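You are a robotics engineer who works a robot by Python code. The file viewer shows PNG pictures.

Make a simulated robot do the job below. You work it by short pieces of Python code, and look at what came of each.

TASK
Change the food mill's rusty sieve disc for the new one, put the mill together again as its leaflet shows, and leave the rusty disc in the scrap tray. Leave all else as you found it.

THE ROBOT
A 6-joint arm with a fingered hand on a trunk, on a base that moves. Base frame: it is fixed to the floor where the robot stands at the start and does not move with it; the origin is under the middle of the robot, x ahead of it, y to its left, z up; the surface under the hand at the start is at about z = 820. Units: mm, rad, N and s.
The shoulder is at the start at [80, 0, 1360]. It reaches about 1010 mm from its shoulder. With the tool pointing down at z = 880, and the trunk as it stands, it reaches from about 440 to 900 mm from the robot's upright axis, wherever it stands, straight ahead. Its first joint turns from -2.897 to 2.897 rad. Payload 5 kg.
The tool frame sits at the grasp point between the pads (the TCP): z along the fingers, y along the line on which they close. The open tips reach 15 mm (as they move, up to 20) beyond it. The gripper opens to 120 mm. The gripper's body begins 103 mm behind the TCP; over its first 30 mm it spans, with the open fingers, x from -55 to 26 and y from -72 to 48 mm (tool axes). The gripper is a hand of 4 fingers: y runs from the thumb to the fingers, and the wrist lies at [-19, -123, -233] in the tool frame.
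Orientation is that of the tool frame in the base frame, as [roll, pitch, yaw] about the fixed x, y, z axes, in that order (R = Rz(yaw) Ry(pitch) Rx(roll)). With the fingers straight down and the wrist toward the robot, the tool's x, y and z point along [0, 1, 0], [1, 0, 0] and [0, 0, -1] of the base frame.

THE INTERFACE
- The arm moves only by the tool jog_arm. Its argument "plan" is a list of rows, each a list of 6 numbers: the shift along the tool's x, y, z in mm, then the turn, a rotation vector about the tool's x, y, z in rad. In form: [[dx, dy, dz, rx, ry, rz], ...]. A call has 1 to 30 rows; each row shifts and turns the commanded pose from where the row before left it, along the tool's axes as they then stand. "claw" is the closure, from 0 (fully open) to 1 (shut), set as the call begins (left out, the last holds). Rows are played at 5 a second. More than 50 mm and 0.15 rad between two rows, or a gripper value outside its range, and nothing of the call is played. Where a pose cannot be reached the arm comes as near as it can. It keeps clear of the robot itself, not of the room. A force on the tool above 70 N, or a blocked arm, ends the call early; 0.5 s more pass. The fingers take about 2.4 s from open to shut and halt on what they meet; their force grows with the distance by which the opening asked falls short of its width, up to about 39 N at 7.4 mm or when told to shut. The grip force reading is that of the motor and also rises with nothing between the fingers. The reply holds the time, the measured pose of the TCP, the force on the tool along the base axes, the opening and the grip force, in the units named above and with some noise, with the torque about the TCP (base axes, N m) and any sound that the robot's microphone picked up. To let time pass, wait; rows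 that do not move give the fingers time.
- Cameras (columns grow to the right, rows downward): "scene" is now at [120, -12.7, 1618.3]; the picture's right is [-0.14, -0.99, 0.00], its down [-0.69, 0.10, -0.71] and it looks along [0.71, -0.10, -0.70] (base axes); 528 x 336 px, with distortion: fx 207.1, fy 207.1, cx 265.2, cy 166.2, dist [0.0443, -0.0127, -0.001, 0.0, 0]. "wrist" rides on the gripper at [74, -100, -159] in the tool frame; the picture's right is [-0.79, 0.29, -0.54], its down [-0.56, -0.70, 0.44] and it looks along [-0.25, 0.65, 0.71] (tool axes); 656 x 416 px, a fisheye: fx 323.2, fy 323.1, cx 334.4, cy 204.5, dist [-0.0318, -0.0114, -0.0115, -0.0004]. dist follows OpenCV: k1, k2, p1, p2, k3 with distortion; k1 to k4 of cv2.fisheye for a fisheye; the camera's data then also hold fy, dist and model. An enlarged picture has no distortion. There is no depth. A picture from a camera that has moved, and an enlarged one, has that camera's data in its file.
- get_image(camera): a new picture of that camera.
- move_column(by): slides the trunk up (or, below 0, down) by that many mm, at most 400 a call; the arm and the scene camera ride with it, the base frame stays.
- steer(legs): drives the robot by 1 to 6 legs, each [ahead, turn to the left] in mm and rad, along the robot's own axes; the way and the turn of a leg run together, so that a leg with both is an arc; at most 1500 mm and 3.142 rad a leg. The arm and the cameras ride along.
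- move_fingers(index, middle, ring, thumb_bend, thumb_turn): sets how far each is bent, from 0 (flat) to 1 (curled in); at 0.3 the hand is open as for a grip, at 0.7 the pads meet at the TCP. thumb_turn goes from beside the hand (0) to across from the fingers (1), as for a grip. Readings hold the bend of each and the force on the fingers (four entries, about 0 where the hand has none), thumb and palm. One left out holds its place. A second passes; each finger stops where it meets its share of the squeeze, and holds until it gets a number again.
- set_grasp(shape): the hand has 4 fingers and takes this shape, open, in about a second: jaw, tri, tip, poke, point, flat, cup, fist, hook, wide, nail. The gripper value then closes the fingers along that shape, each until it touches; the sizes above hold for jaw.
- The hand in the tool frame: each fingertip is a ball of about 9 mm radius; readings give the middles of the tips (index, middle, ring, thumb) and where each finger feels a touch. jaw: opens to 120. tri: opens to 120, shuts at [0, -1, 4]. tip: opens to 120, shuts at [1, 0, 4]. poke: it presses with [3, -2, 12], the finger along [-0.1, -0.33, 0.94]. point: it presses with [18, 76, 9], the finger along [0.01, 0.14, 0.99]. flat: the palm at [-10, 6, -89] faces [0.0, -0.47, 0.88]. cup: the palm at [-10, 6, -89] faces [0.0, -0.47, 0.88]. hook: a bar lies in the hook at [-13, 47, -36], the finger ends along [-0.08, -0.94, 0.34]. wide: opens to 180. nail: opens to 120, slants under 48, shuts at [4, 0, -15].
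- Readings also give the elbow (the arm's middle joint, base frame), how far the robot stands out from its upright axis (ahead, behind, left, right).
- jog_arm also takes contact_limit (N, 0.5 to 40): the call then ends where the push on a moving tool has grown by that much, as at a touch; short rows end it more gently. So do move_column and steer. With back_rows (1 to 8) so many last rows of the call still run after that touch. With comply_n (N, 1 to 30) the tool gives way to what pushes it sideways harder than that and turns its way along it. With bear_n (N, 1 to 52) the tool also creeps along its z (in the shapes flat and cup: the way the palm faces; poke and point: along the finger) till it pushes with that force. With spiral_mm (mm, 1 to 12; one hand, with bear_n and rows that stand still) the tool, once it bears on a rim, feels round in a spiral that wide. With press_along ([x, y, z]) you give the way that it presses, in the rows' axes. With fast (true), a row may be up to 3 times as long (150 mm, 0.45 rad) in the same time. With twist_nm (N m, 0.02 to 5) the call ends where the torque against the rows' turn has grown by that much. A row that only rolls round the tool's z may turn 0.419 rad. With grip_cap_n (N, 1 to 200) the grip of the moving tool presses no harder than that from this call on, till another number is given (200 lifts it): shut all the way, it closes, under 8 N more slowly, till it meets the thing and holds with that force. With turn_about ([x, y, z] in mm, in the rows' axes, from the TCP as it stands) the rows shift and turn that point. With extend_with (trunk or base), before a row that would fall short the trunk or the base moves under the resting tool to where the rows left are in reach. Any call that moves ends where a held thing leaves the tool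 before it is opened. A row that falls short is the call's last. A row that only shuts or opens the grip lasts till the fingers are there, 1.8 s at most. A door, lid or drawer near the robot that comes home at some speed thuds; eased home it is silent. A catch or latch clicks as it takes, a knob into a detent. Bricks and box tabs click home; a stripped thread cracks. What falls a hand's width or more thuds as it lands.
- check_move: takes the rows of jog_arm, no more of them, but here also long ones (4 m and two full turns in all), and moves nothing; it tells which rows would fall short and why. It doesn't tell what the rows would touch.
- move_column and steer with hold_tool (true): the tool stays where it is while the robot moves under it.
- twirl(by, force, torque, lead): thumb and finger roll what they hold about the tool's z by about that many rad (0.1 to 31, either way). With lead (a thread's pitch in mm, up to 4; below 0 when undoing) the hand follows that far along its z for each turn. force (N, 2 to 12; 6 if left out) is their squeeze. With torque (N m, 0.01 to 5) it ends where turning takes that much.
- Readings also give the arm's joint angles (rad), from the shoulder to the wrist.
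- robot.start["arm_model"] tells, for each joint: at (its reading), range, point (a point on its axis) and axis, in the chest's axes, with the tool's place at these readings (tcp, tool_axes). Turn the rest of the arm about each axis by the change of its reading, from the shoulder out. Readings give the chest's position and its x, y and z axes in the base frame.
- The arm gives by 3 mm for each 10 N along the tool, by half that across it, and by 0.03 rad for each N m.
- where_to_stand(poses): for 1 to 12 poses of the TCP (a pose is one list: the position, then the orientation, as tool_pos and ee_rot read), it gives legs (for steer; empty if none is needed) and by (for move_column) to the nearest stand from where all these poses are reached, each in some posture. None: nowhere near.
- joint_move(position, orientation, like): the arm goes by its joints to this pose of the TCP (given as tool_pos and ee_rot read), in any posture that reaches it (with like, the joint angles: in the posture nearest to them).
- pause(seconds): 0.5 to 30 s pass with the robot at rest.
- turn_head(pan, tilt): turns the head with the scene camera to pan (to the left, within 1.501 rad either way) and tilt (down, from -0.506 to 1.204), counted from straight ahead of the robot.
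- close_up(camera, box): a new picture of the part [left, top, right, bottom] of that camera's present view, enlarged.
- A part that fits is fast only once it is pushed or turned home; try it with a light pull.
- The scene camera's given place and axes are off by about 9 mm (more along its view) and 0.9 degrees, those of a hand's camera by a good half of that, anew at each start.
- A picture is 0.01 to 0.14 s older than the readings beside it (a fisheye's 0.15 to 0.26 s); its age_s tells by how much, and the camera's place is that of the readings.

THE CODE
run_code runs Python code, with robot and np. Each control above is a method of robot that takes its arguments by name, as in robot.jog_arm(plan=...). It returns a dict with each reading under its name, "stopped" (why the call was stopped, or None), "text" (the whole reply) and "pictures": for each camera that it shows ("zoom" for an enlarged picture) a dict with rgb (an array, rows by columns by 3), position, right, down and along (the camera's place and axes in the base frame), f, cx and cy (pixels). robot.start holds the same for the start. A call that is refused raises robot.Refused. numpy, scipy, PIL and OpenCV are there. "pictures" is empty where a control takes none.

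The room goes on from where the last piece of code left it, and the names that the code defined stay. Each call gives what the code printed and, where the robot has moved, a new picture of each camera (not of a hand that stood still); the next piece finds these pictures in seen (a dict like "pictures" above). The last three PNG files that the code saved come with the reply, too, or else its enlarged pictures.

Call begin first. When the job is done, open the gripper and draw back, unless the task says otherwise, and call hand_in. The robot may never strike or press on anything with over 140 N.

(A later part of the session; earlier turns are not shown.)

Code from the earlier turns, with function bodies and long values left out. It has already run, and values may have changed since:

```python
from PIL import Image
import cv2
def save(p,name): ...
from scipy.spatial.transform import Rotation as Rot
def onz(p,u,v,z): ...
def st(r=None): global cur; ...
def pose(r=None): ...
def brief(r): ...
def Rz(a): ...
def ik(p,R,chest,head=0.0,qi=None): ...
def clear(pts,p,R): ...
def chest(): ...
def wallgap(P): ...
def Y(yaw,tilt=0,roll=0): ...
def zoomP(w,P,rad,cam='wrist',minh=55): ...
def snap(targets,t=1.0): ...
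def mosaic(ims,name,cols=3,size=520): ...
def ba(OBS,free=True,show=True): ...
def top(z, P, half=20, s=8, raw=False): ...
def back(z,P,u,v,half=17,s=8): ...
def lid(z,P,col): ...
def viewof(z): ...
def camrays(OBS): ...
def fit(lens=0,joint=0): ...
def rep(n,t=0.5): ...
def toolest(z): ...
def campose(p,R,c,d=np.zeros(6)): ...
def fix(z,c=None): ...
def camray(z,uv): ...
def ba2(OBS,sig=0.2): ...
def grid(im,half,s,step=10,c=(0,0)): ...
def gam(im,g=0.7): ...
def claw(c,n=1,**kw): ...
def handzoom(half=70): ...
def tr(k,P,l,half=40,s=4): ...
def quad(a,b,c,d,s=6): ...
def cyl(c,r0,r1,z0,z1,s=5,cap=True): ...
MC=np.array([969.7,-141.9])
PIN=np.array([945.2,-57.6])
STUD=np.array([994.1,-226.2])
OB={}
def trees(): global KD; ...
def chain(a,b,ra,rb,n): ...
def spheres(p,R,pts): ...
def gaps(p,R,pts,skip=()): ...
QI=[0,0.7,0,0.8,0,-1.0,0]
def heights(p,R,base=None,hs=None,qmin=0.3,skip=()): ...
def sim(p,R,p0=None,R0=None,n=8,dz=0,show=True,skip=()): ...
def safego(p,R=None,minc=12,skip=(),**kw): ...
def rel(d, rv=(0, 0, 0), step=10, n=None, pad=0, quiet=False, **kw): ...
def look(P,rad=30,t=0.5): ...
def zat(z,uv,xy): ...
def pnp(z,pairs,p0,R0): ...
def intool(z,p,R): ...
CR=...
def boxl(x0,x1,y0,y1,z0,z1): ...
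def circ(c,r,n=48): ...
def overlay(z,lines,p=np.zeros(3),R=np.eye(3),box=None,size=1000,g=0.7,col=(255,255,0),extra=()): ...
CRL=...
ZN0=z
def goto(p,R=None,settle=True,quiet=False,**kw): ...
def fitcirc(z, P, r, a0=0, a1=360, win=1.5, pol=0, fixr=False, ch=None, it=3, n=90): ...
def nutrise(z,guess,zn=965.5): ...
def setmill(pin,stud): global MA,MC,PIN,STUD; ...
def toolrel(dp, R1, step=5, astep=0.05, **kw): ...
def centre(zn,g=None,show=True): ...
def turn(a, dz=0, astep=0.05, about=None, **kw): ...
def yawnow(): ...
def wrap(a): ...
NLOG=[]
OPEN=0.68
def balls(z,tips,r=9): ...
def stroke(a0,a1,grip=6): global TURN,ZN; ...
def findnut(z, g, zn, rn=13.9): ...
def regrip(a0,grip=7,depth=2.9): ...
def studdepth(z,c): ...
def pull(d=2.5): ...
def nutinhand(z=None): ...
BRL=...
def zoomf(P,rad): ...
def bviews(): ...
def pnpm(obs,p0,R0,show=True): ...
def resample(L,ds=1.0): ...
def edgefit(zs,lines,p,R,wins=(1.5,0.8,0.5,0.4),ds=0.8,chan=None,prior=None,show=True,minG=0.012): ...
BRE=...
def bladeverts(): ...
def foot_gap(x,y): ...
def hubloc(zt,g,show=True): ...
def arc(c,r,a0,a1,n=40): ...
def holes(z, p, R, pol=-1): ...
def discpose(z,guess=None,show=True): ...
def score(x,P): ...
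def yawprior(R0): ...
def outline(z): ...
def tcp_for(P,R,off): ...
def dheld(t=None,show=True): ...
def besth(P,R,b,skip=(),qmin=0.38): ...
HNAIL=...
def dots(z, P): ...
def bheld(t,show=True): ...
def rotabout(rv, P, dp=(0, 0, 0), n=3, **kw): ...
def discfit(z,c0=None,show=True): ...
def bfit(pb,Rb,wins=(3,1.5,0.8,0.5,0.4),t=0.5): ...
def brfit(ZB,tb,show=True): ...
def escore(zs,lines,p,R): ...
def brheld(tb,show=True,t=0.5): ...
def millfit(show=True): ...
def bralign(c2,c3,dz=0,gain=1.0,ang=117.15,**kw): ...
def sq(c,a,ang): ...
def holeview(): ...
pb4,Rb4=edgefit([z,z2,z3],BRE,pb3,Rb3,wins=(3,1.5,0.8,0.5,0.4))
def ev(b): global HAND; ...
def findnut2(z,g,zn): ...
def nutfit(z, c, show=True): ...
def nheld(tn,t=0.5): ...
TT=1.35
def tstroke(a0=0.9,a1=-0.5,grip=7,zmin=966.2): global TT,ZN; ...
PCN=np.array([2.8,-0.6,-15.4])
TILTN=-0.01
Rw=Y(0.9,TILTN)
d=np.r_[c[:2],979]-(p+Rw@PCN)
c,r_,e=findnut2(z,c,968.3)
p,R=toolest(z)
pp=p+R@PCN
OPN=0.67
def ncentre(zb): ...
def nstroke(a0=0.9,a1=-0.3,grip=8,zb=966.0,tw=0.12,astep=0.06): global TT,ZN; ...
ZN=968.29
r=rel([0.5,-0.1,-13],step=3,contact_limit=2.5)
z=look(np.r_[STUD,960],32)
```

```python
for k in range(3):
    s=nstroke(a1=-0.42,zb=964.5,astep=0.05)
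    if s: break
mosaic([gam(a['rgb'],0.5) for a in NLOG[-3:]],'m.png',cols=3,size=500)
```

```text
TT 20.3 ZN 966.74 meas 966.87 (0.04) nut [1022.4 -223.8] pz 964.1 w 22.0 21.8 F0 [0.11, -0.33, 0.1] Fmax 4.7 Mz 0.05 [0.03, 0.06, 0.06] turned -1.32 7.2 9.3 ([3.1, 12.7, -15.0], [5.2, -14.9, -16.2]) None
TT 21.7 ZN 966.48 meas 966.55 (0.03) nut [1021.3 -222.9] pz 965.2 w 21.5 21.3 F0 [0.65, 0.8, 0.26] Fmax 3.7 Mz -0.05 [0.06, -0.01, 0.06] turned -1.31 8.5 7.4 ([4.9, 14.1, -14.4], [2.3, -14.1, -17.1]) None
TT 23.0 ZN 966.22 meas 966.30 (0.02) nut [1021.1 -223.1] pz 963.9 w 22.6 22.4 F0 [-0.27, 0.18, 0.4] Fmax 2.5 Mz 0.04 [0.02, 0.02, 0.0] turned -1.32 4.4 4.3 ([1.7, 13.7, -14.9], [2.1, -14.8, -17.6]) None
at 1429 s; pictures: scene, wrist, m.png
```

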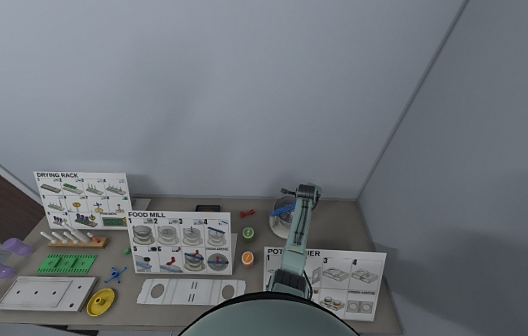

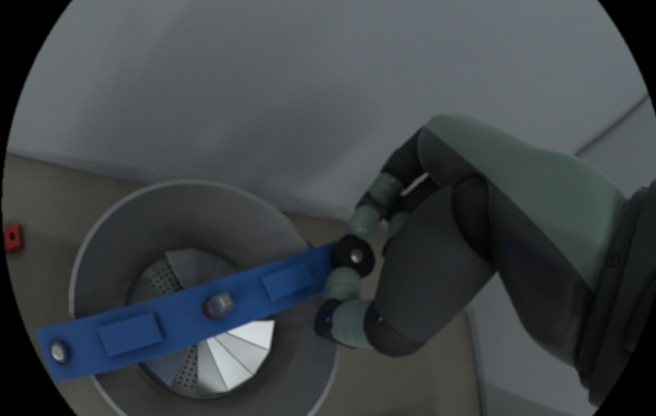

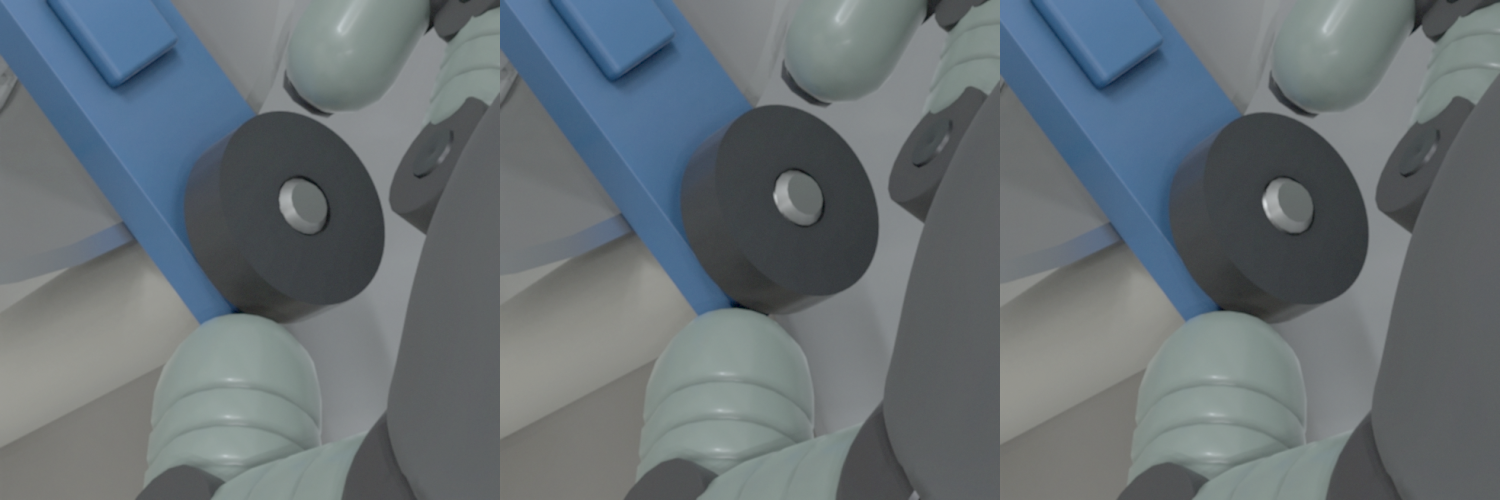

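```python
def bnow():
    global pb4,Rb4
    Z3=[zoomf(np.r_[STUD,958],25),zoomf(np.r_[MC,958],25),zoomf(np.r_[PIN,955],22)];Z3=[a for a in Z3 if a is not None]
    return edgefit(Z3,BRE,pb4,Rb4,wins=(3,1.5,0.8,0.5,0.4))
s=nstroke(a1=-0.42,zb=964.3,astep=0.035,grip=10,tw=0.12)
print(cur['text'][:900])
z=look(np.r_[STUD,960],26);bnow()
c,r_,e=findnut(z,STUD,965.9);print(c,r_,e,studdepth(z,c))
mosaic([gam(NLOG[-1]['rgb'],0.5),gam(z['rgb'],0.5)],'m.png',cols=2,size=600)
```

```text
TT 24.3 ZN 965.95 meas 966.10 (0.02) nut [1022.6 -223. ] pz 964.4 w 21.9 21.8 F0 [0.05, 0.0, -0.12] Fmax 3.0 Mz -0.01 [0.03, 0.03, 0.01] turned -1.32 10.6 8.3 ([4.6, 13.3, -15.8], [4.0, -14.1, -16.5]) None
clock: 1448.6
tool_pos: [1021.7, -224.7, 948.6]
ee_rot: [3.133, -0.001, 1.15]
force: [1.9, -0.9, 0.3]
moment: [0.04, 0.03, 0.01]
width: 21.8
finger_force: 10.0
shape: nail
bend: [0.72, 1.0, 1.0, 0.48, 1.0]
finger forces: [10.6, 0.2, 0.2, 0.0, 8.3, 0.0]
fingertips: [[4.4, 20.8, -15.5], [-11.1, -3.2, -69.0], [-32.8, -5.6, -76.9], [2.5, -22.2, -17.5]]
touch: [[3.3, 13.0, -14.6], -, -, [2.7, -13.4, -17.0]]
joint angles: [0.309, 0.386, 0.0, 1.265, -0.157, -1.014, 0.26]
elbow: [565.2, -125.0, 1191.2]
joints allow a turn about the tool's z of: [1.396, -1.396]
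trunk travel left (down, up): [-835.0, 5.0]
robot x, y, heading: [300.3, -90.2, 0.104]
stands out: [771.0, 296.0, 338.0, 338.0]
chest position: [299.4, -93.3, 1554.1]
chest axes: [[0.9945, 0.105, -0.0002], [-0.105, 0.9945, 0.0002], [0.0002, -0.0002, 1.0]]
head pan, tilt: [0.0, 0.799]
edge pos [ 983.9 -143.7  953.7] rpy [ -0.1   0.1 117.2] n 529 med 0.066
[1021.904 -222.001  965.9  ] 13.860690202464717 0.03452147908298819 (np.float64(-2.226102216359628), np.float64(0.023452284971394288))
at 1449 s; pictures: scene, wrist, m.png
```

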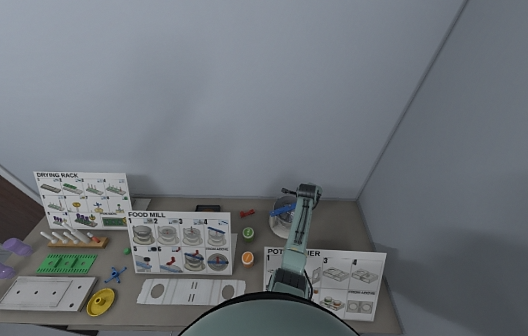

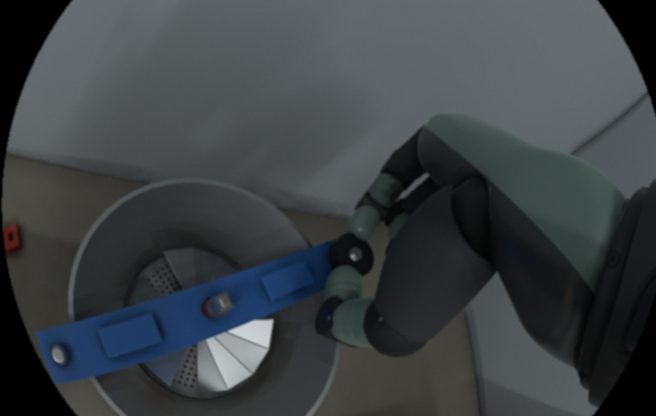

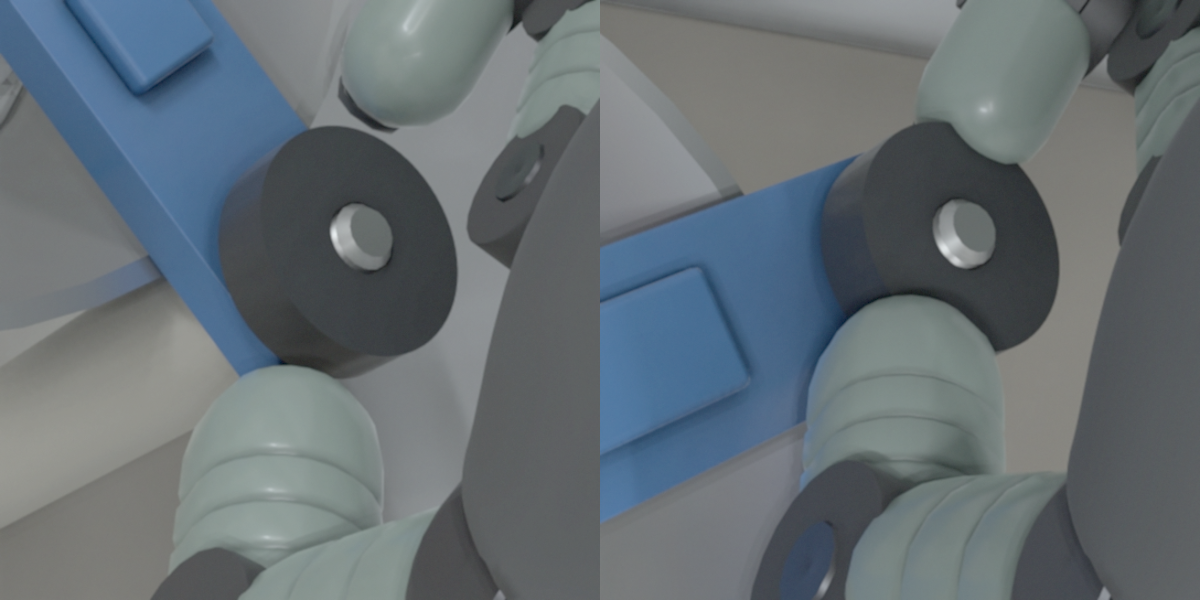

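```python
ZN=965.8
s=nstroke(a1=-0.42,zb=964.2,astep=0.035,grip=10,tw=0.12)
print(cur['text'][:500])
z=look(np.r_[STUD,960],26);bnow()
c,r_,e=findnut(z,STUD,965.7);print(c,r_,e,studdepth(z,c))
mosaic([gam(NLOG[-1]['rgb'],0.5),gam(z['rgb'],0.5)],'m.png',cols=2,size=600)
```

```text
TT 25.6 ZN 965.80 meas 965.82 (0.02) nut [1021.7 -223.3] pz 964.8 w 22.4 21.4 F0 [0.59, 0.78, -0.06] Fmax 5.5 Mz -0.04 [0.04, 0.05, 0.12] turned -1.32 11.8 8.3 ([3.5, 14.2, -14.4], [2.6, -15.3, -15.3]) None
clock: 1468.4
tool_pos: [1020.6, -224.6, 949.3]
ee_rot: [3.134, -0.001, 1.153]
force: [3.1, -1.5, 0.3]
moment: [0.03, 0.02, 0.12]
width: 21.4
finger_force: 10.1
shape: nail
bend: [0.72, 1.0, 1.0, 0.48, 1.0]
finger forces: [11.8, 0.0, 0.0, 0.0, 8.3, 0.0]
fingertips: [[4.8, 20.3, -13.6], [-10.5, -2.2, -68.9], [-33.0, -5.1, -77.3], [3.6, -21.0, -17.1]]
touch: [[3.9, 14.1, -13.7], -, -, [3.0, -14.7, -17.0]]
joint angles: [0.309, 0.384, 0.0, 1.267, -0.152, -1.016, 0.253]
elbow: [563.6, -123.3, 1193.6
edge pos [ 983.7 -143.3  954.2] rpy [ -0.3   0.2 117.1] n 522 med 0.071
[1021.593 -221.842  965.7  ] 13.871924369092934 0.03943206684863654 (np.float64(-2.4300439482682656), np.float64(0.02092358620885837))
at 1469 s; pictures: scene, wrist, m.png
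```

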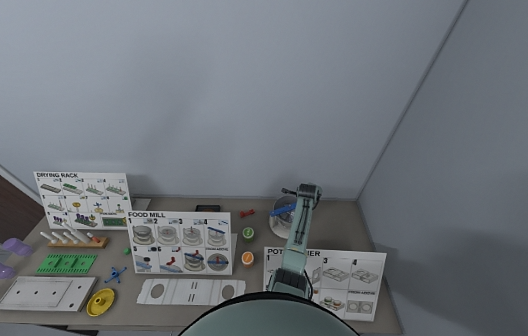

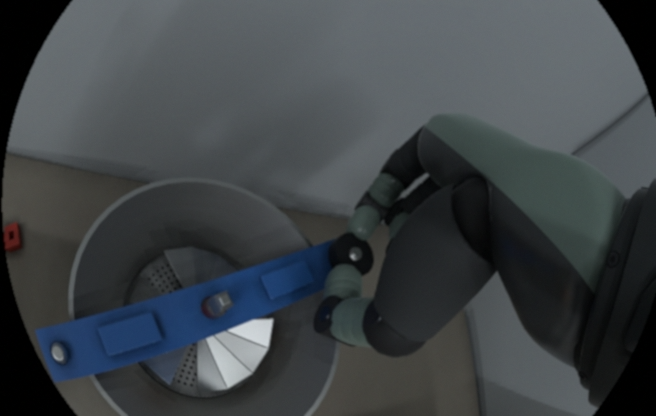

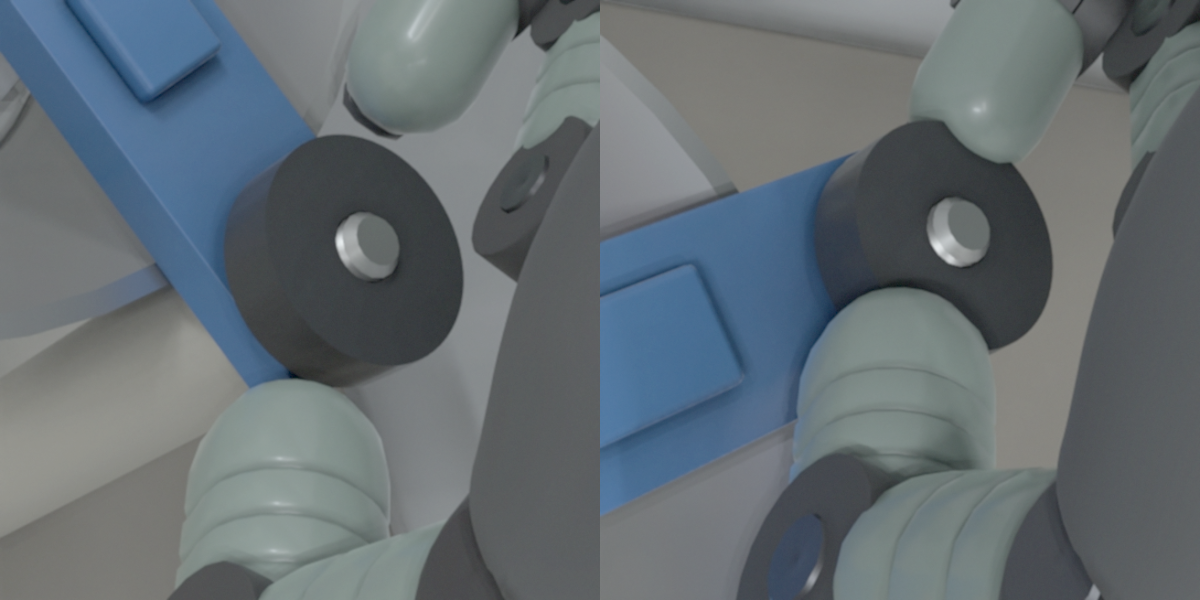

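```python
try:
    for zz,nm in ((ZN0,'ZN0'),(NLOG[0],'NLOG0')):
        g=onz(fix(zz),328,328,962)
        for gg in ([994.1,-226.2],g[:2]):
            try:
                c,r_,e=findnut(zz,gg,965.9);print(nm,c.round(1),round(r_,2),round(e,2),studdepth(zz,c))
            except Exception as ex: print(nm,ex)
except Exception as ex: print(ex)
def mz(n=5):
    M=[];F=[]
    for k in range(n):
        r=st(robot.pause(seconds=0.5));M.append(r['moment']);F.append(r['mean force'])
    return np.mean(M,0),np.mean(F,0)
print('held now',mz())
ZN=965.55
claw(OPN,3);a=wrap(0.9-yawnow())
for k in range(3): r=turn(a/3,0,astep=0.12,about=PCN)
z,c,pp=ncentre(964.0);print(studdepth(z,c),pp);NLOG.append(z);bnow()
r=claw(1.0,6,grip_cap_n=12);M0,F0=mz(4);print(M0.round(3),F0.round(2),r['finger forces'],r.get('touch'))
for k in range(6):
    r=turn(-0.1,0,astep=0.035,about=PCN);M,F=mz(3);print(k,round(yawnow(),2),(M-M0).round(3),F.round(1),cur['width'],cur['finger forces'][0],cur['finger forces'][4],cur.get('touch')[0],cur.get('touch')[3],r.get('sound'))
    if M[2]-M0[2]>0.14 or np.linalg.norm(F)>4.5: break
z=look(np.r_[STUD,960],26);bnow()
c,r_,e=findnut(z,STUD,965.5);print(c,r_,e,studdepth(z,c))
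mosaic([gam(NLOG[-1]['rgb'],0.5),gam(z['rgb'],0.5)],'m.png',cols=2,size=600)
```

```text
ZN0 [ 994.7 -225.3  965.9] 13.86 0.02 (np.float64(-2.4234234650749866), np.float64(0.024209145603710347))
ZN0 [ 992.1 -230.8  965.9] 11.27 0.25 (np.float64(-1.92843703534395), np.float64(0.1264355917911475))
NLOG0 [1000.1 -238.2  965.9] 12.96 0.27 (np.float64(-3.007186987044683), np.float64(0.30975518472364016))
NLOG0 [1012.2 -225.6  965.9] 14.01 0.04 (np.float64(-0.6764993660697903), np.float64(0.022843513657337278))
held now (array([0.026, 0.008, 0.064]), array([ 2.698, -1.458, -0.164]))
(np.float64(-2.4017594556026416), np.float64(0.02147350120683922)) [1022.566 -222.954  963.789]
edge pos [ 985.1 -140.6  950.6] rpy [ -1.6  -0.8 117.7] n 536 med 0.021
[-0.005 -0.008  0.02 ] [ 0.18  0.36 -0.06] [10.8, 0.0, 0.0, 0.1, 10.8, 0.1] [[2.9, 13.9, -14.2], None, None, [3.3, -14.9, -16.3]]
0 0.81 [0.015 0.018 0.017] [-0.1  0.3  0.1] 22.0 11.3 10.7 [3.6, 14.4, -15.0] [2.2, -15.0, -17.2] None
1 0.7 [-0.002  0.001  0.053] [0.2 0.4 0.1] 21.6 10.7 10.2 [4.8, 13.0, -15.7] [2.6, -14.0, -17.0] None
2 0.6 [0.018 0.011 0.11 ] [-0.3  0.1 -0. ] 21.5 10.9 11.0 [5.5, 12.5, -15.0] [3.3, -13.7, -17.0] None
3 0.5 [0.008 0.024 0.123] [-0.3  0.3 -0.2] 21.6 11.9 10.8 [3.9, 12.6, -14.0] [3.3, -15.4, -15.9] None
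4 0.4 [-0.022  0.058  0.12 ] [ 0.   0.4 -0. ] 21.6 12.8 10.2 [2.8, 12.9, -13.7] [3.6, -14.4, -15.8] None
5 0.3 [0.002 0.061 0.127] [-0.7  0.3  0.1] 21.6 12.5 10.6 [2.9, 12.8, -14.1] [3.6, -15.1, -15.7] None
edge pos [ 983.4 -142.8  953.3] rpy [ -2.    0.4 116.8] n 466 med 0.062
[1021.528 -222.324  965.5  ] 13.87398040089148 0.025877003344254135 (np.float64(-2.4647552577950225), np.float64(0.022975955566850947))
at 1499 s; pictures: scene, wrist, m.png
```

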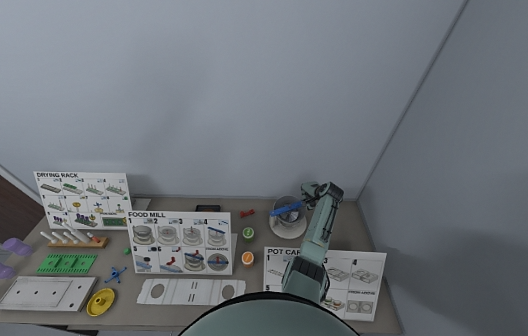

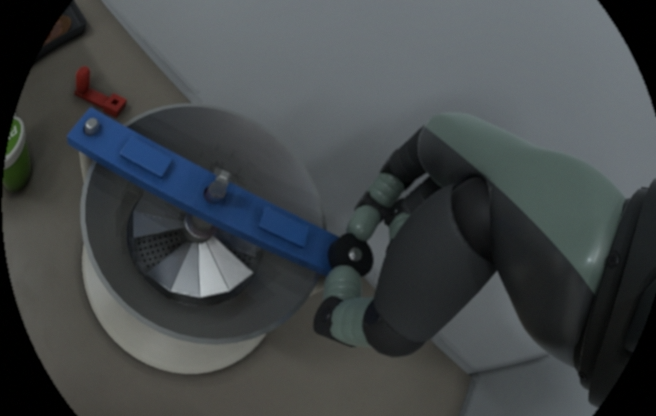

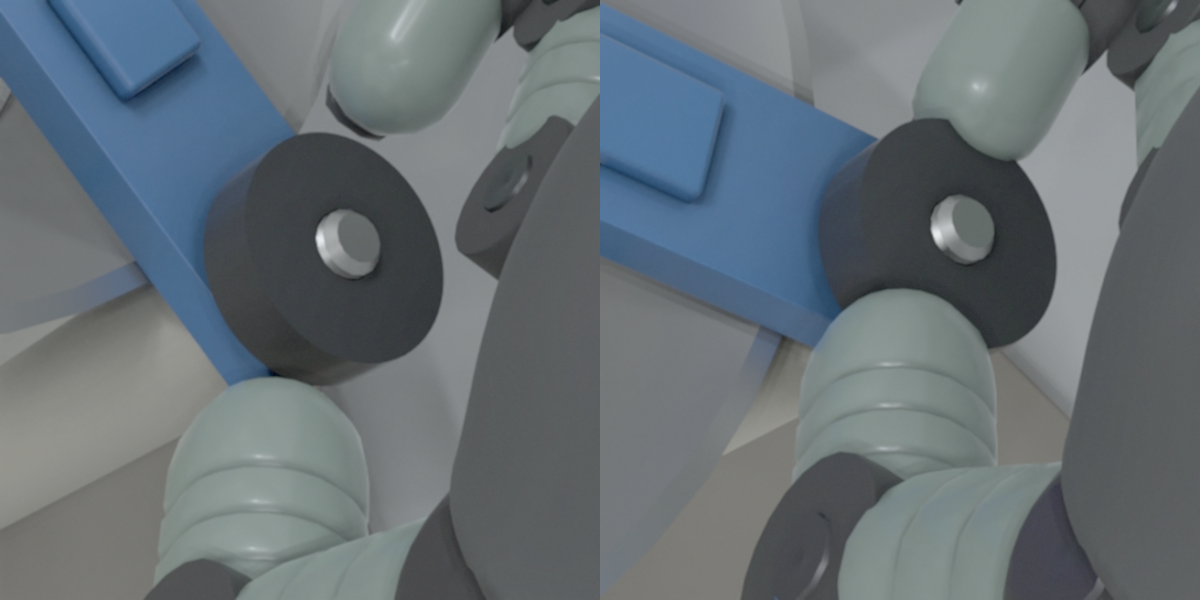

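```python
claw(OPN,3);a=wrap(0.75-yawnow())
r=turn(a,0,astep=0.12,about=PCN)
z,c,pp=ncentre(963.6);print(studdepth(z,c),pp);NLOG.append(z);bnow()
r=claw(1.0,7,grip_cap_n=18);M0,F0=mz(4);print(M0.round(3),F0.round(2),r['finger forces'],r.get('touch'))
for k in range(6):
    r=turn(-0.08,0,astep=0.03,about=PCN);M,F=mz(3);print(k,round(yawnow(),2),(M-M0).round(3),F.round(1),cur['width'],cur['finger forces'][0],cur['finger forces'][4],cur.get('touch')[0],cur.get('touch')[3],r.get('sound'))
    if M[2]-M0[2]>0.2 or np.linalg.norm(F)>4.5: break
claw(OPN,4);a=wrap(0.75-yawnow())
r=turn(a,0,astep=0.12,about=PCN)
z,c,pp=ncentre(963.6);print(studdepth(z,c),pp);bnow()
mosaic([top(a,np.r_[findnut(a,STUD,965.5)[0]],16,20) for a in (NLOG[-2],NLOG[-1],z)],'m.png',cols=3,size=640)
im=np.asarray(Image.open('m.png')).astype(float);Image.fromarray(np.clip(255*(im/110)**0.8,0,255).astype(np.uint8)).save('m.png')
```

```text
(np.float64(-2.456550311850919), np.float64(0.024976347391177933)) [1021.94  -222.433  962.517]
edge pos [ 984.5 -141.1  950.7] rpy [ -1.4  -0.6 117.5] n 506 med 0.038
[ 0.13  -0.128 -0.11 ] [ 2.44 -1.23  0.73] [16.7, 0.0, 0.0, 0.0, 15.7, 0.0] [[8.1, 16.2, -5.4], None, None, [4.0, -14.7, -17.2]]
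0 0.68 [-0.033  0.048  0.12 ] [ 0.7 -0.6  0.3] 21.9 16.9 17.1 [7.8, 14.2, -7.6] [4.2, -14.9, -16.4] None
1 0.59 [-0.037  0.088  0.213] [ 2.  -2.3 -0.1] 22.0 17.4 17.3 [4.7, 13.7, -9.0] [2.4, -14.2, -16.0] None
(np.float64(-2.4215047476144638), np.float64(0.02922014221809799)) [1022.634 -222.171  963.285]
edge pos [ 985.7 -140.8  950.7] rpy [ -1.5  -0.7 117.6] n 517 med 0.032
at 1517 s; pictures: scene, wrist, m.png
```

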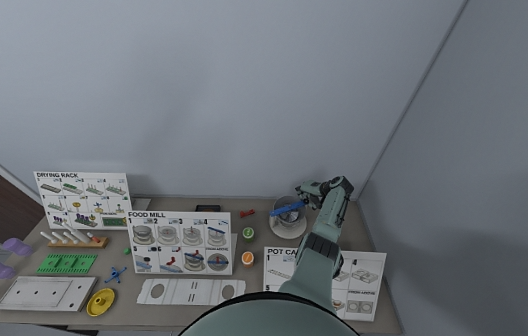

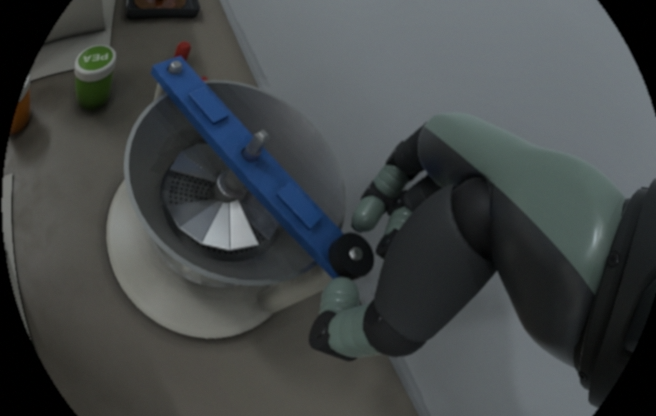

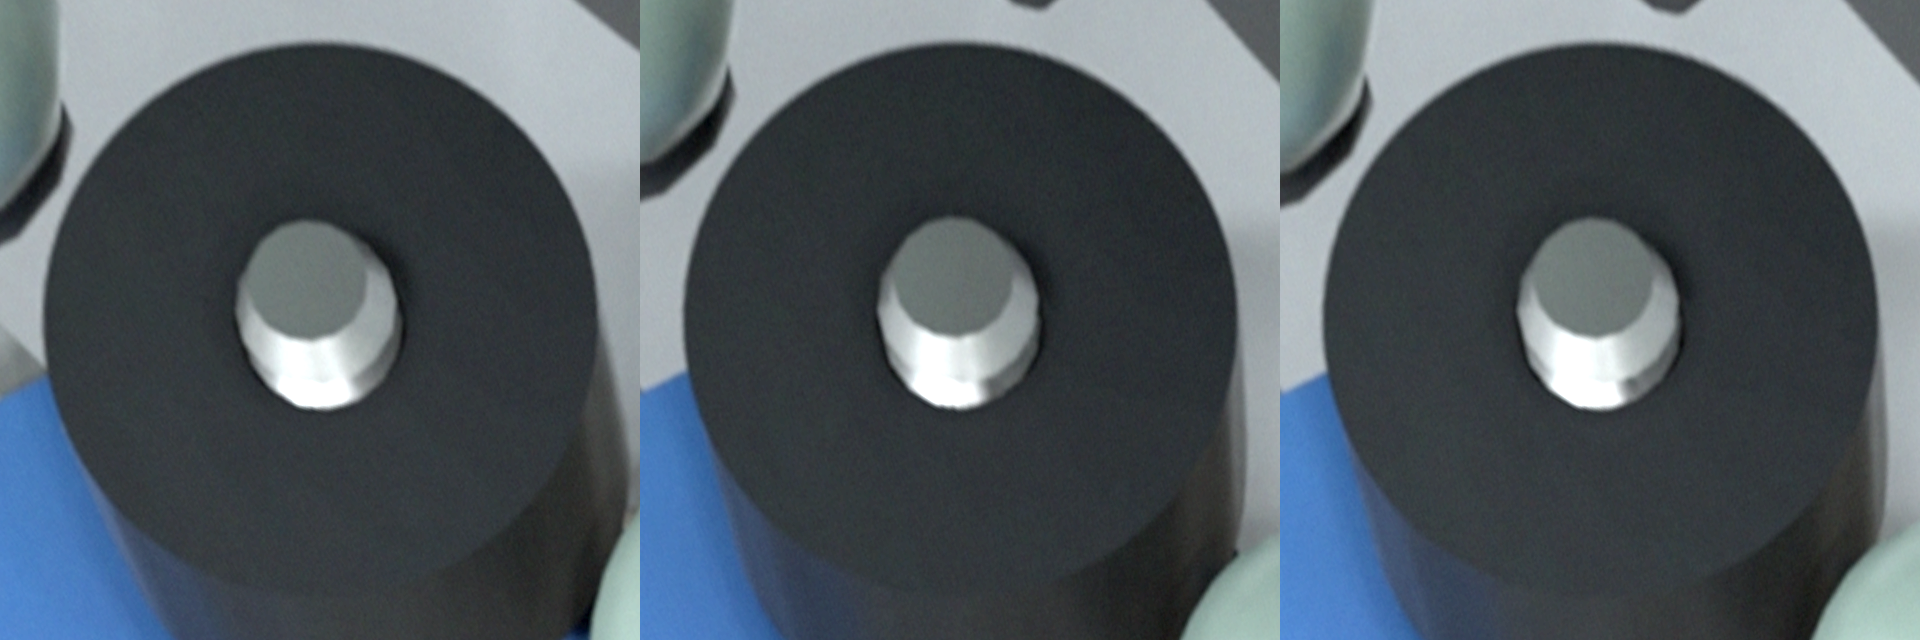

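```python
r=rel([0,0,1.4],n=1,pad=1,quiet=True)
z,c,pp=ncentre(964.7);print(studdepth(z,c),pp);NLOG.append(z)
Mf,Ff=mz(4);print('free',Mf.round(3),Ff.round(2))
r=claw(1.0,7,grip_cap_n=17);M0,F0=mz(3);print(M0.round(3),F0.round(2),r['finger forces'],r.get('touch'))
if r['touch'][0][2]<-11.5 and np.linalg.norm(F0)<3:
  for k in range(7):
    r=turn(-0.08,0,astep=0.03,about=PCN);M,F=mz(3);print(k,round(yawnow(),2),(M-Mf).round(3),F.round(1),cur['width'],cur['finger forces'][0],cur['finger forces'][4],cur.get('touch')[0],cur.get('touch')[3],r.get('sound'))
    if M[2]-Mf[2]>0.21 or np.linalg.norm(F)>4.5: break
z=look(np.r_[STUD,960],26)
c,r_,e=findnut(z,STUD,965.5);print(c,r_,e,studdepth(z,c))
```

```text
(np.float64(-2.4269722445639608), np.float64(0.02114967564569281)) [1021.5   -222.482  964.201]
free [-0.022 -0.008  0.005] [-0.22  0.2  -0.08]
[ 0.02  -0.013  0.01 ] [1.   0.12 0.19] [14.3, 0.0, 0.0, 0.1, 13.3, 0.0] [[3.6, 13.5, -15.4], None, None, [4.4, -13.9, -17.2]]
0 0.68 [0.026 0.031 0.088] [2.3 1.2 0.1] 20.8 17.5 15.0 [2.9, 13.5, -15.0] [3.4, -13.9, -17.0] None
1 0.6 [ 0.019 -0.006  0.132] [-0.5  2.4 -0.1] 20.8 18.1 15.6 [3.4, 14.0, -14.5] [3.2, -14.4, -16.7] None
2 0.51 [ 0.026 -0.039  0.182] [-1.1  2.9  0.2] 20.9 17.8 14.7 [3.4, 13.3, -14.5] [1.7, -13.7, -17.5] None
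3 0.44 [-0.041 -0.049  0.128] [-1.4  4.2  0.1] 20.3 16.9 14.2 [3.1, 12.5, -14.5] [3.7, -13.5, -16.9] None
4 0.36 [-0.031 -0.006  0.172] [-1.2  5.8 -0.3] 20.4 17.6 14.3 [2.8, 13.3, -14.9] [2.5, -13.9, -17.0] None
[1021.314 -223.721  965.5  ] 13.851951412610157 0.038779523648648784 (np.float64(-2.490865765658758), np.float64(0.021777245718742844))
at 1539 s; pictures: scene, wrist, 1997_zoom.png, 2001_zoom.png, 2032_zoom.png
```

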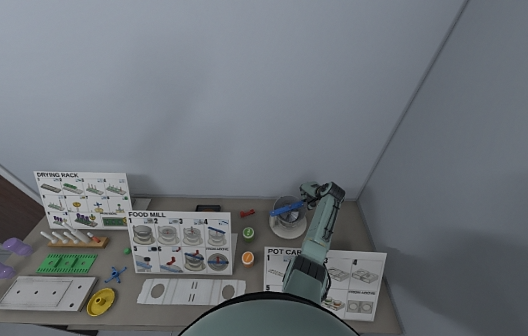

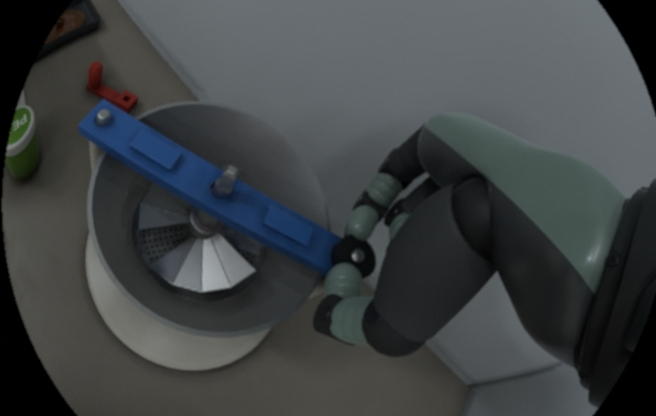

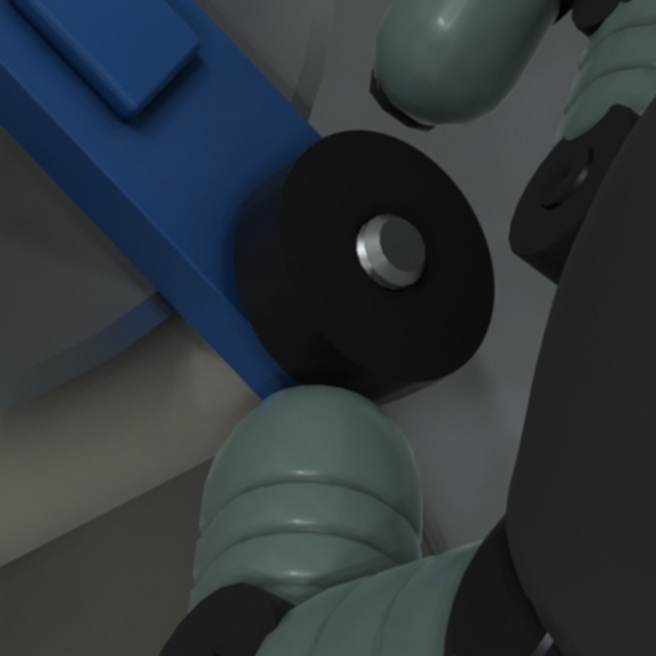

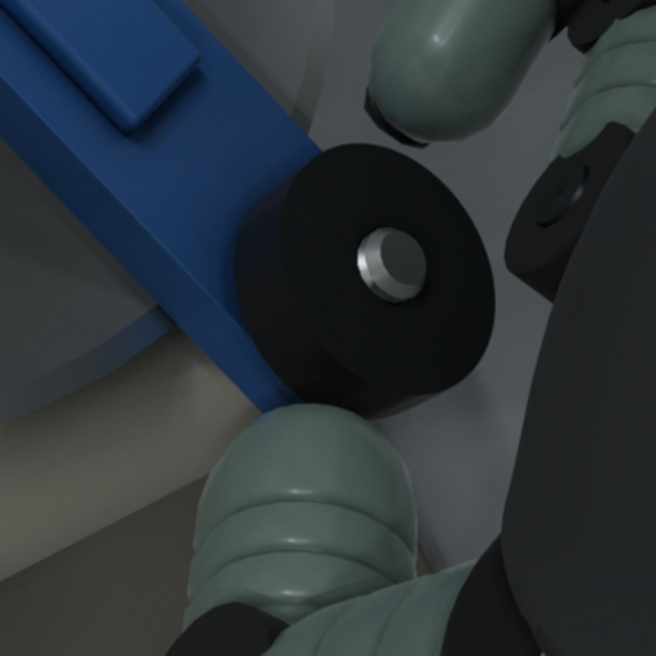

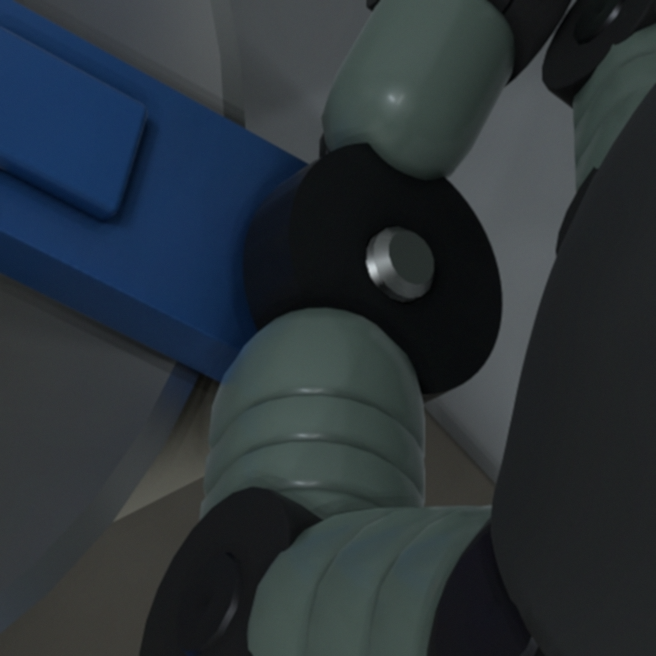

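```python
r=claw(OPN,5,grip_cap_n=9);brief(r)
z,c,pp=ncentre(965.5);print(studdepth(z,c),c)
r=rel([0,0,30],step=6,contact_limit=3);r=rel([0,0,30],step=10,quiet=True)
OB['nut']=None;setmill(PIN,STUD)
safego([MC[0]-10,MC[1]-20,1000],Y(0.3,-0.02),step=15)
z=look(np.r_[MC,968],16);Z3=[zoomf(np.r_[STUD,958],25),zoomf(np.r_[MC,958],25),zoomf(np.r_[PIN,955],22)]
pb5,Rb5=edgefit(Z3[1:],BRE,pb4,Rb4,wins=(3,1.5,0.8,0.5,0.4))
mosaic([gam(z['rgb'])]+[overlay(a,BRL,pb5,Rb5) for a in Z3],'m.png',cols=2,size=600)
for k,v in CR.items() if isinstance(CR,dict) else []: print(k,v)
for L in CRL:
    L=np.array(L);print(len(L),L.min(0).round(1),L.max(0).round(1))
```

```text
t 1542.2 pos [1022.3, -223.7, 948.6] rot [3.126, 0.005, 1.933] F [0.2, -0.5, -0.8] w 40.5 ff 0.0 stop None
(np.float64(-2.4989771310921314), np.float64(0.02695397338929073)) [1021.173 -223.053  965.55 ]
t 1546.6 pos [1025.0, -226.4, 979.9] rot [3.133, 0.003, 1.921] F [0.0, -0.1, -0.6] w 40.5 ff 0.1 stop None
mill [ 982.5 -144.4] 0.467
t 1549.8 pos [972.6, -163.5, 1000.2] rot [3.119, 0.0, 1.877] F [0.5, -0.1, 0.9] w 40.5 ff 0.1 stop None
edge pos [ 984.5 -143.6  952.6] rpy [ -1.3   0.7 116.7] n 419 med 0.02
knob (55.8, 0, 25.5)
eT (63.7, 7.6, -6.3)
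eB (63.7, 7.6, -12)
pm (10.65, -10.65, 0)
mm (-10.65, -10.65, 0)
pp (10.65, 10.65, 0)
mp (-10.65, 10.65, 0)
ppB (10.65, 10.65, -12)
hpm (4.35, -4.35, 0)
hmm (-4.35, -4.35, 0)
hpp (4.35, 4.35, 0)
hmp (-4.35, 4.35, 0)
5 [-10.6 -10.6 -12. ] [ 10.6  10.6 -12. ]
5 [-10.6 -10.6   0. ] [10.6 10.6  0. ]
2 [-10.6 -10.6 -12. ] [-10.6 -10.6   0. ]
2 [ 10.6 -10.6 -12. ] [ 10.6 -10.6   0. ]
2 [ 10.6  10.6 -12. ] [10.6 10.6  0. ]
2 [-10.6  10.6 -12. ] [-10.6  10.6   0. ]
5 [-4.4 -4.4  0. ] [4.4 4.4 0. ]
5 [-4.4 -4.4  0. ] [4.4 4.4 0. ]
2 [-4.4 -4.4  0. ] [-4.4 -4.4  0. ]
2 [ 4.4 -4.4  0. ] [ 4.4 -4.4  0. ]
2 [4.4 4.4 0. ] [4.4 4.4 0. ]
2 [-4.4  4.4  0. ] [-4.4  4.4  0. ]
5 [ 10.6  -7.6 -12. ] [ 63.7   7.6 -12. ]
5 [10.6 -7.6 -6.3] [63.7  7.6 -6.3]
2 [ 10.6  -7.6 -12. ] [10.6 -7.6 -6.3]
2 [ 63.7  -7.6 -12. ] [63.7 -7.6 -6.3]
2 [ 63.7   7.6 -12. ] [63.7  7.6 -6.3]
2 [ 10.6   7.6 -12. ] [10.6  7.6 -6.3]
49 [49.1 -6.7 25.5] [62.5  6.7 25.5]
49 [46.8 -9.  20. ] [64.8  9.  20. ]
at 1550 s; pictures: scene, wrist, m.png
```

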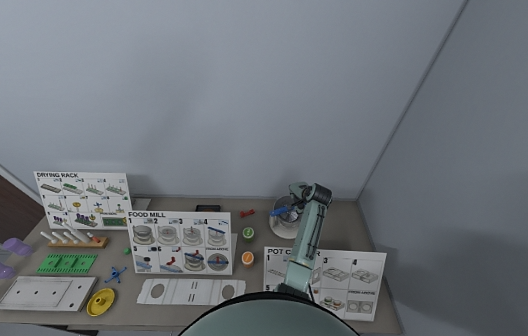

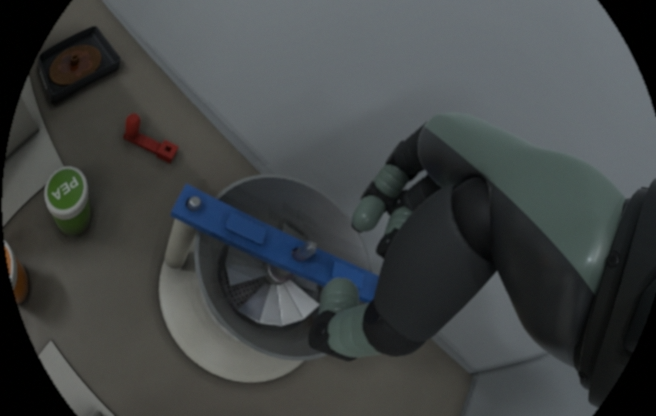

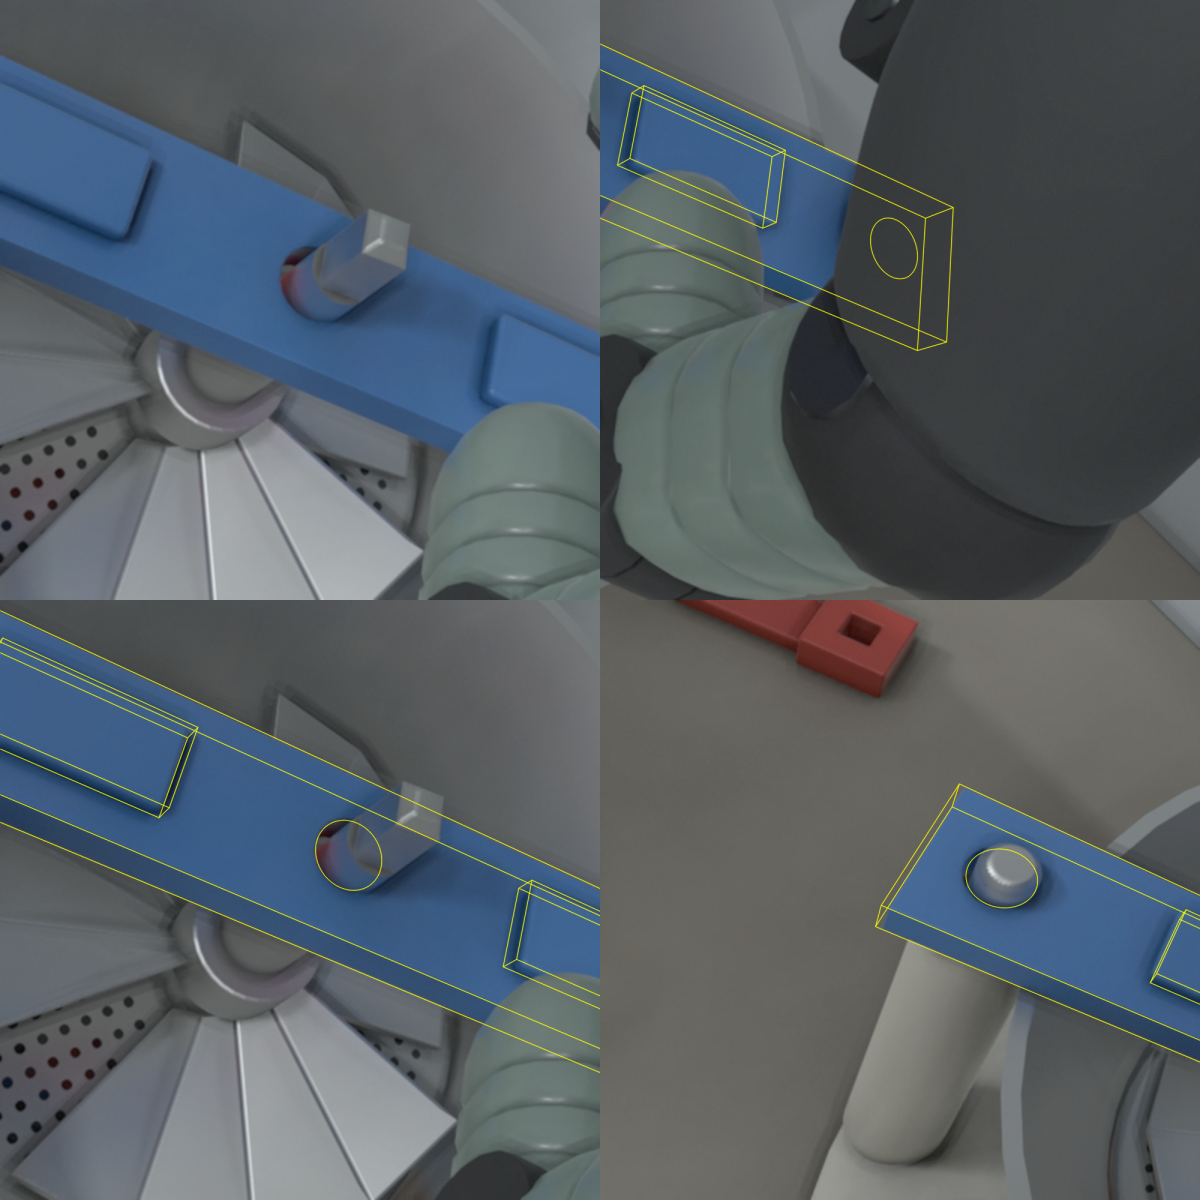

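```python
zsq=z
def shaftmodel(a=3.7,b=1.9,h=3.0,L=12):
    return [sq(np.array([0,0,0.]),b,0),sq(np.array([0,0,-h]),a,0)]+[np.array([[sx*b,sy*b,0],[sx*a,sy*a,-h],[sx*a,sy*a,-h-L]]) for sx in (-1,1) for sy in (-1,1)]
SH=shaftmodel()
ims=[overlay(zsq,SH,np.r_[983,-144.5,976.3],Rz(np.radians(30)),box=[290,200,490,400],size=800),cv2.resize(gam(zsq['rgb'])[200:400,290:490],(800,800),interpolation=cv2.INTER_CUBIC)]
mosaic(ims,'m.png',cols=2,size=800)
```

```text
at 1550 s; pictures: m.png
```

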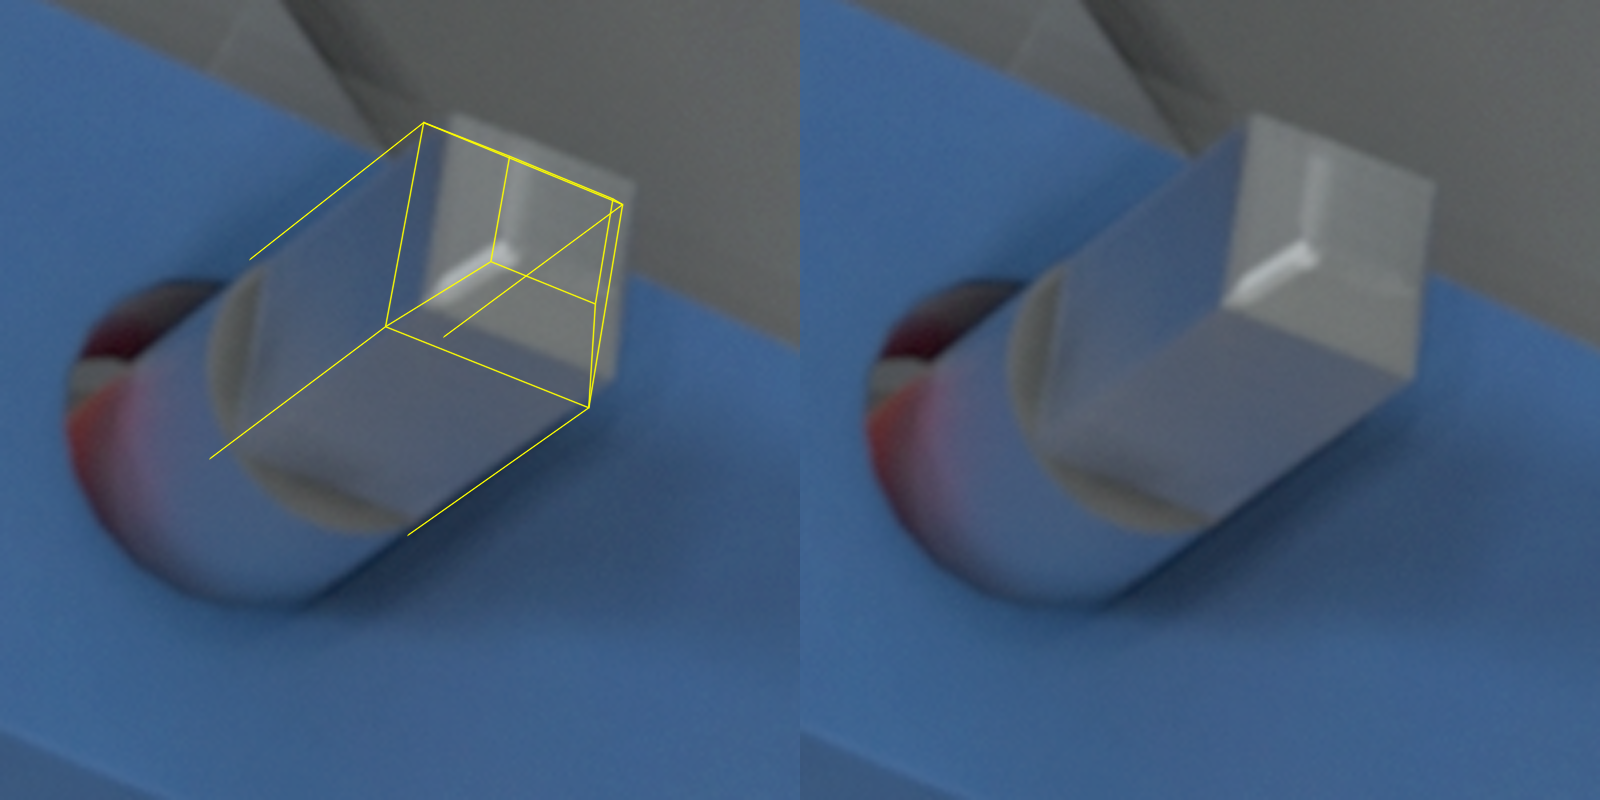

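```python
SH=shaftmodel(3.45,2.0,2.4,13)
ps,Rs=edgefit([zsq],SH,np.r_[984,-144.7,976.3],Rz(np.radians(29)),wins=(1.2,0.6,0.4),ds=0.3,prior=lambda p,R:np.array([30*R[0,2],30*R[1,2],3*(p[2]-976.3)]),minG=0.005)
safego([1000,-100,1035],Y(0.5,-0.01),step=20)
RC0=Y(0.52,-0.01,-0.04)
safego([1021,51,1000],RC0,step=25)
safego([1021,51,865],RC0,step=20,skip=('crank',))
CRE=[np.array([[10.65,-10.65,0],[-10.65,-10.65,0],[-10.65,10.65,0],[10.65,10.65,0],[10.65,-10.65,0]]),np.array([[4.35,-4.35,0],[-4.35,-4.35,0],[-4.35,4.35,0],[4.35,4.35,0],[4.35,-4.35,0]]),
 np.array([[-10.65,10.65,-12],[10.65,10.65,-12]]),np.array([[12,7.6,-12],[63.7,7.6,-12]]),np.array([[12,7.6,-6.3],[63.7,7.6,-6.3]]),np.array([[14,-7.6,-6.3],[40,-7.6,-6.3]]),circ([55.8,0,25.5],6.7)]
z=look([1008,73,832],42)
pc0,Rc0=edgefit([z],CRE,np.array([1021,51,832.3]),Rz(np.radians(120)),wins=(3,2,1,0.5,0.4),minG=0.006)
mosaic([overlay(z,CRL,pc0,Rc0,g=0.55),overlay(zsq,SH,ps,Rs,box=[290,200,490,400])],'m.png',cols=2,size=800)
```

```text
edge pos [ 983.9 -144.6  976.3] rpy [-0.   0.1 30.7] n 349 med 0.09
t 1552.1 pos [1000.8, -100.0, 1034.9] rot [3.128, -0.003, 2.059] F [-0.1, 0.8, -0.3] w 40.5 ff 0.0 stop None
t 1554.4 pos [1019.6, 51.3, 1001.6] rot [3.13, 0.037, 2.095] F [0.3, 0.1, 0.3] w 40.5 ff 0.0 stop None
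t 1556.8 pos [1020.2, 49.7, 864.7] rot [3.138, 0.042, 2.096] F [-0.8, -0.2, 1.0] w 40.5 ff 0.1 stop None
edge pos [1019.6   51.8  832.9] rpy [ -0.7  -1.9 120.6] n 391 med 0.095
at 1557 s; pictures: scene, wrist, m.png
```

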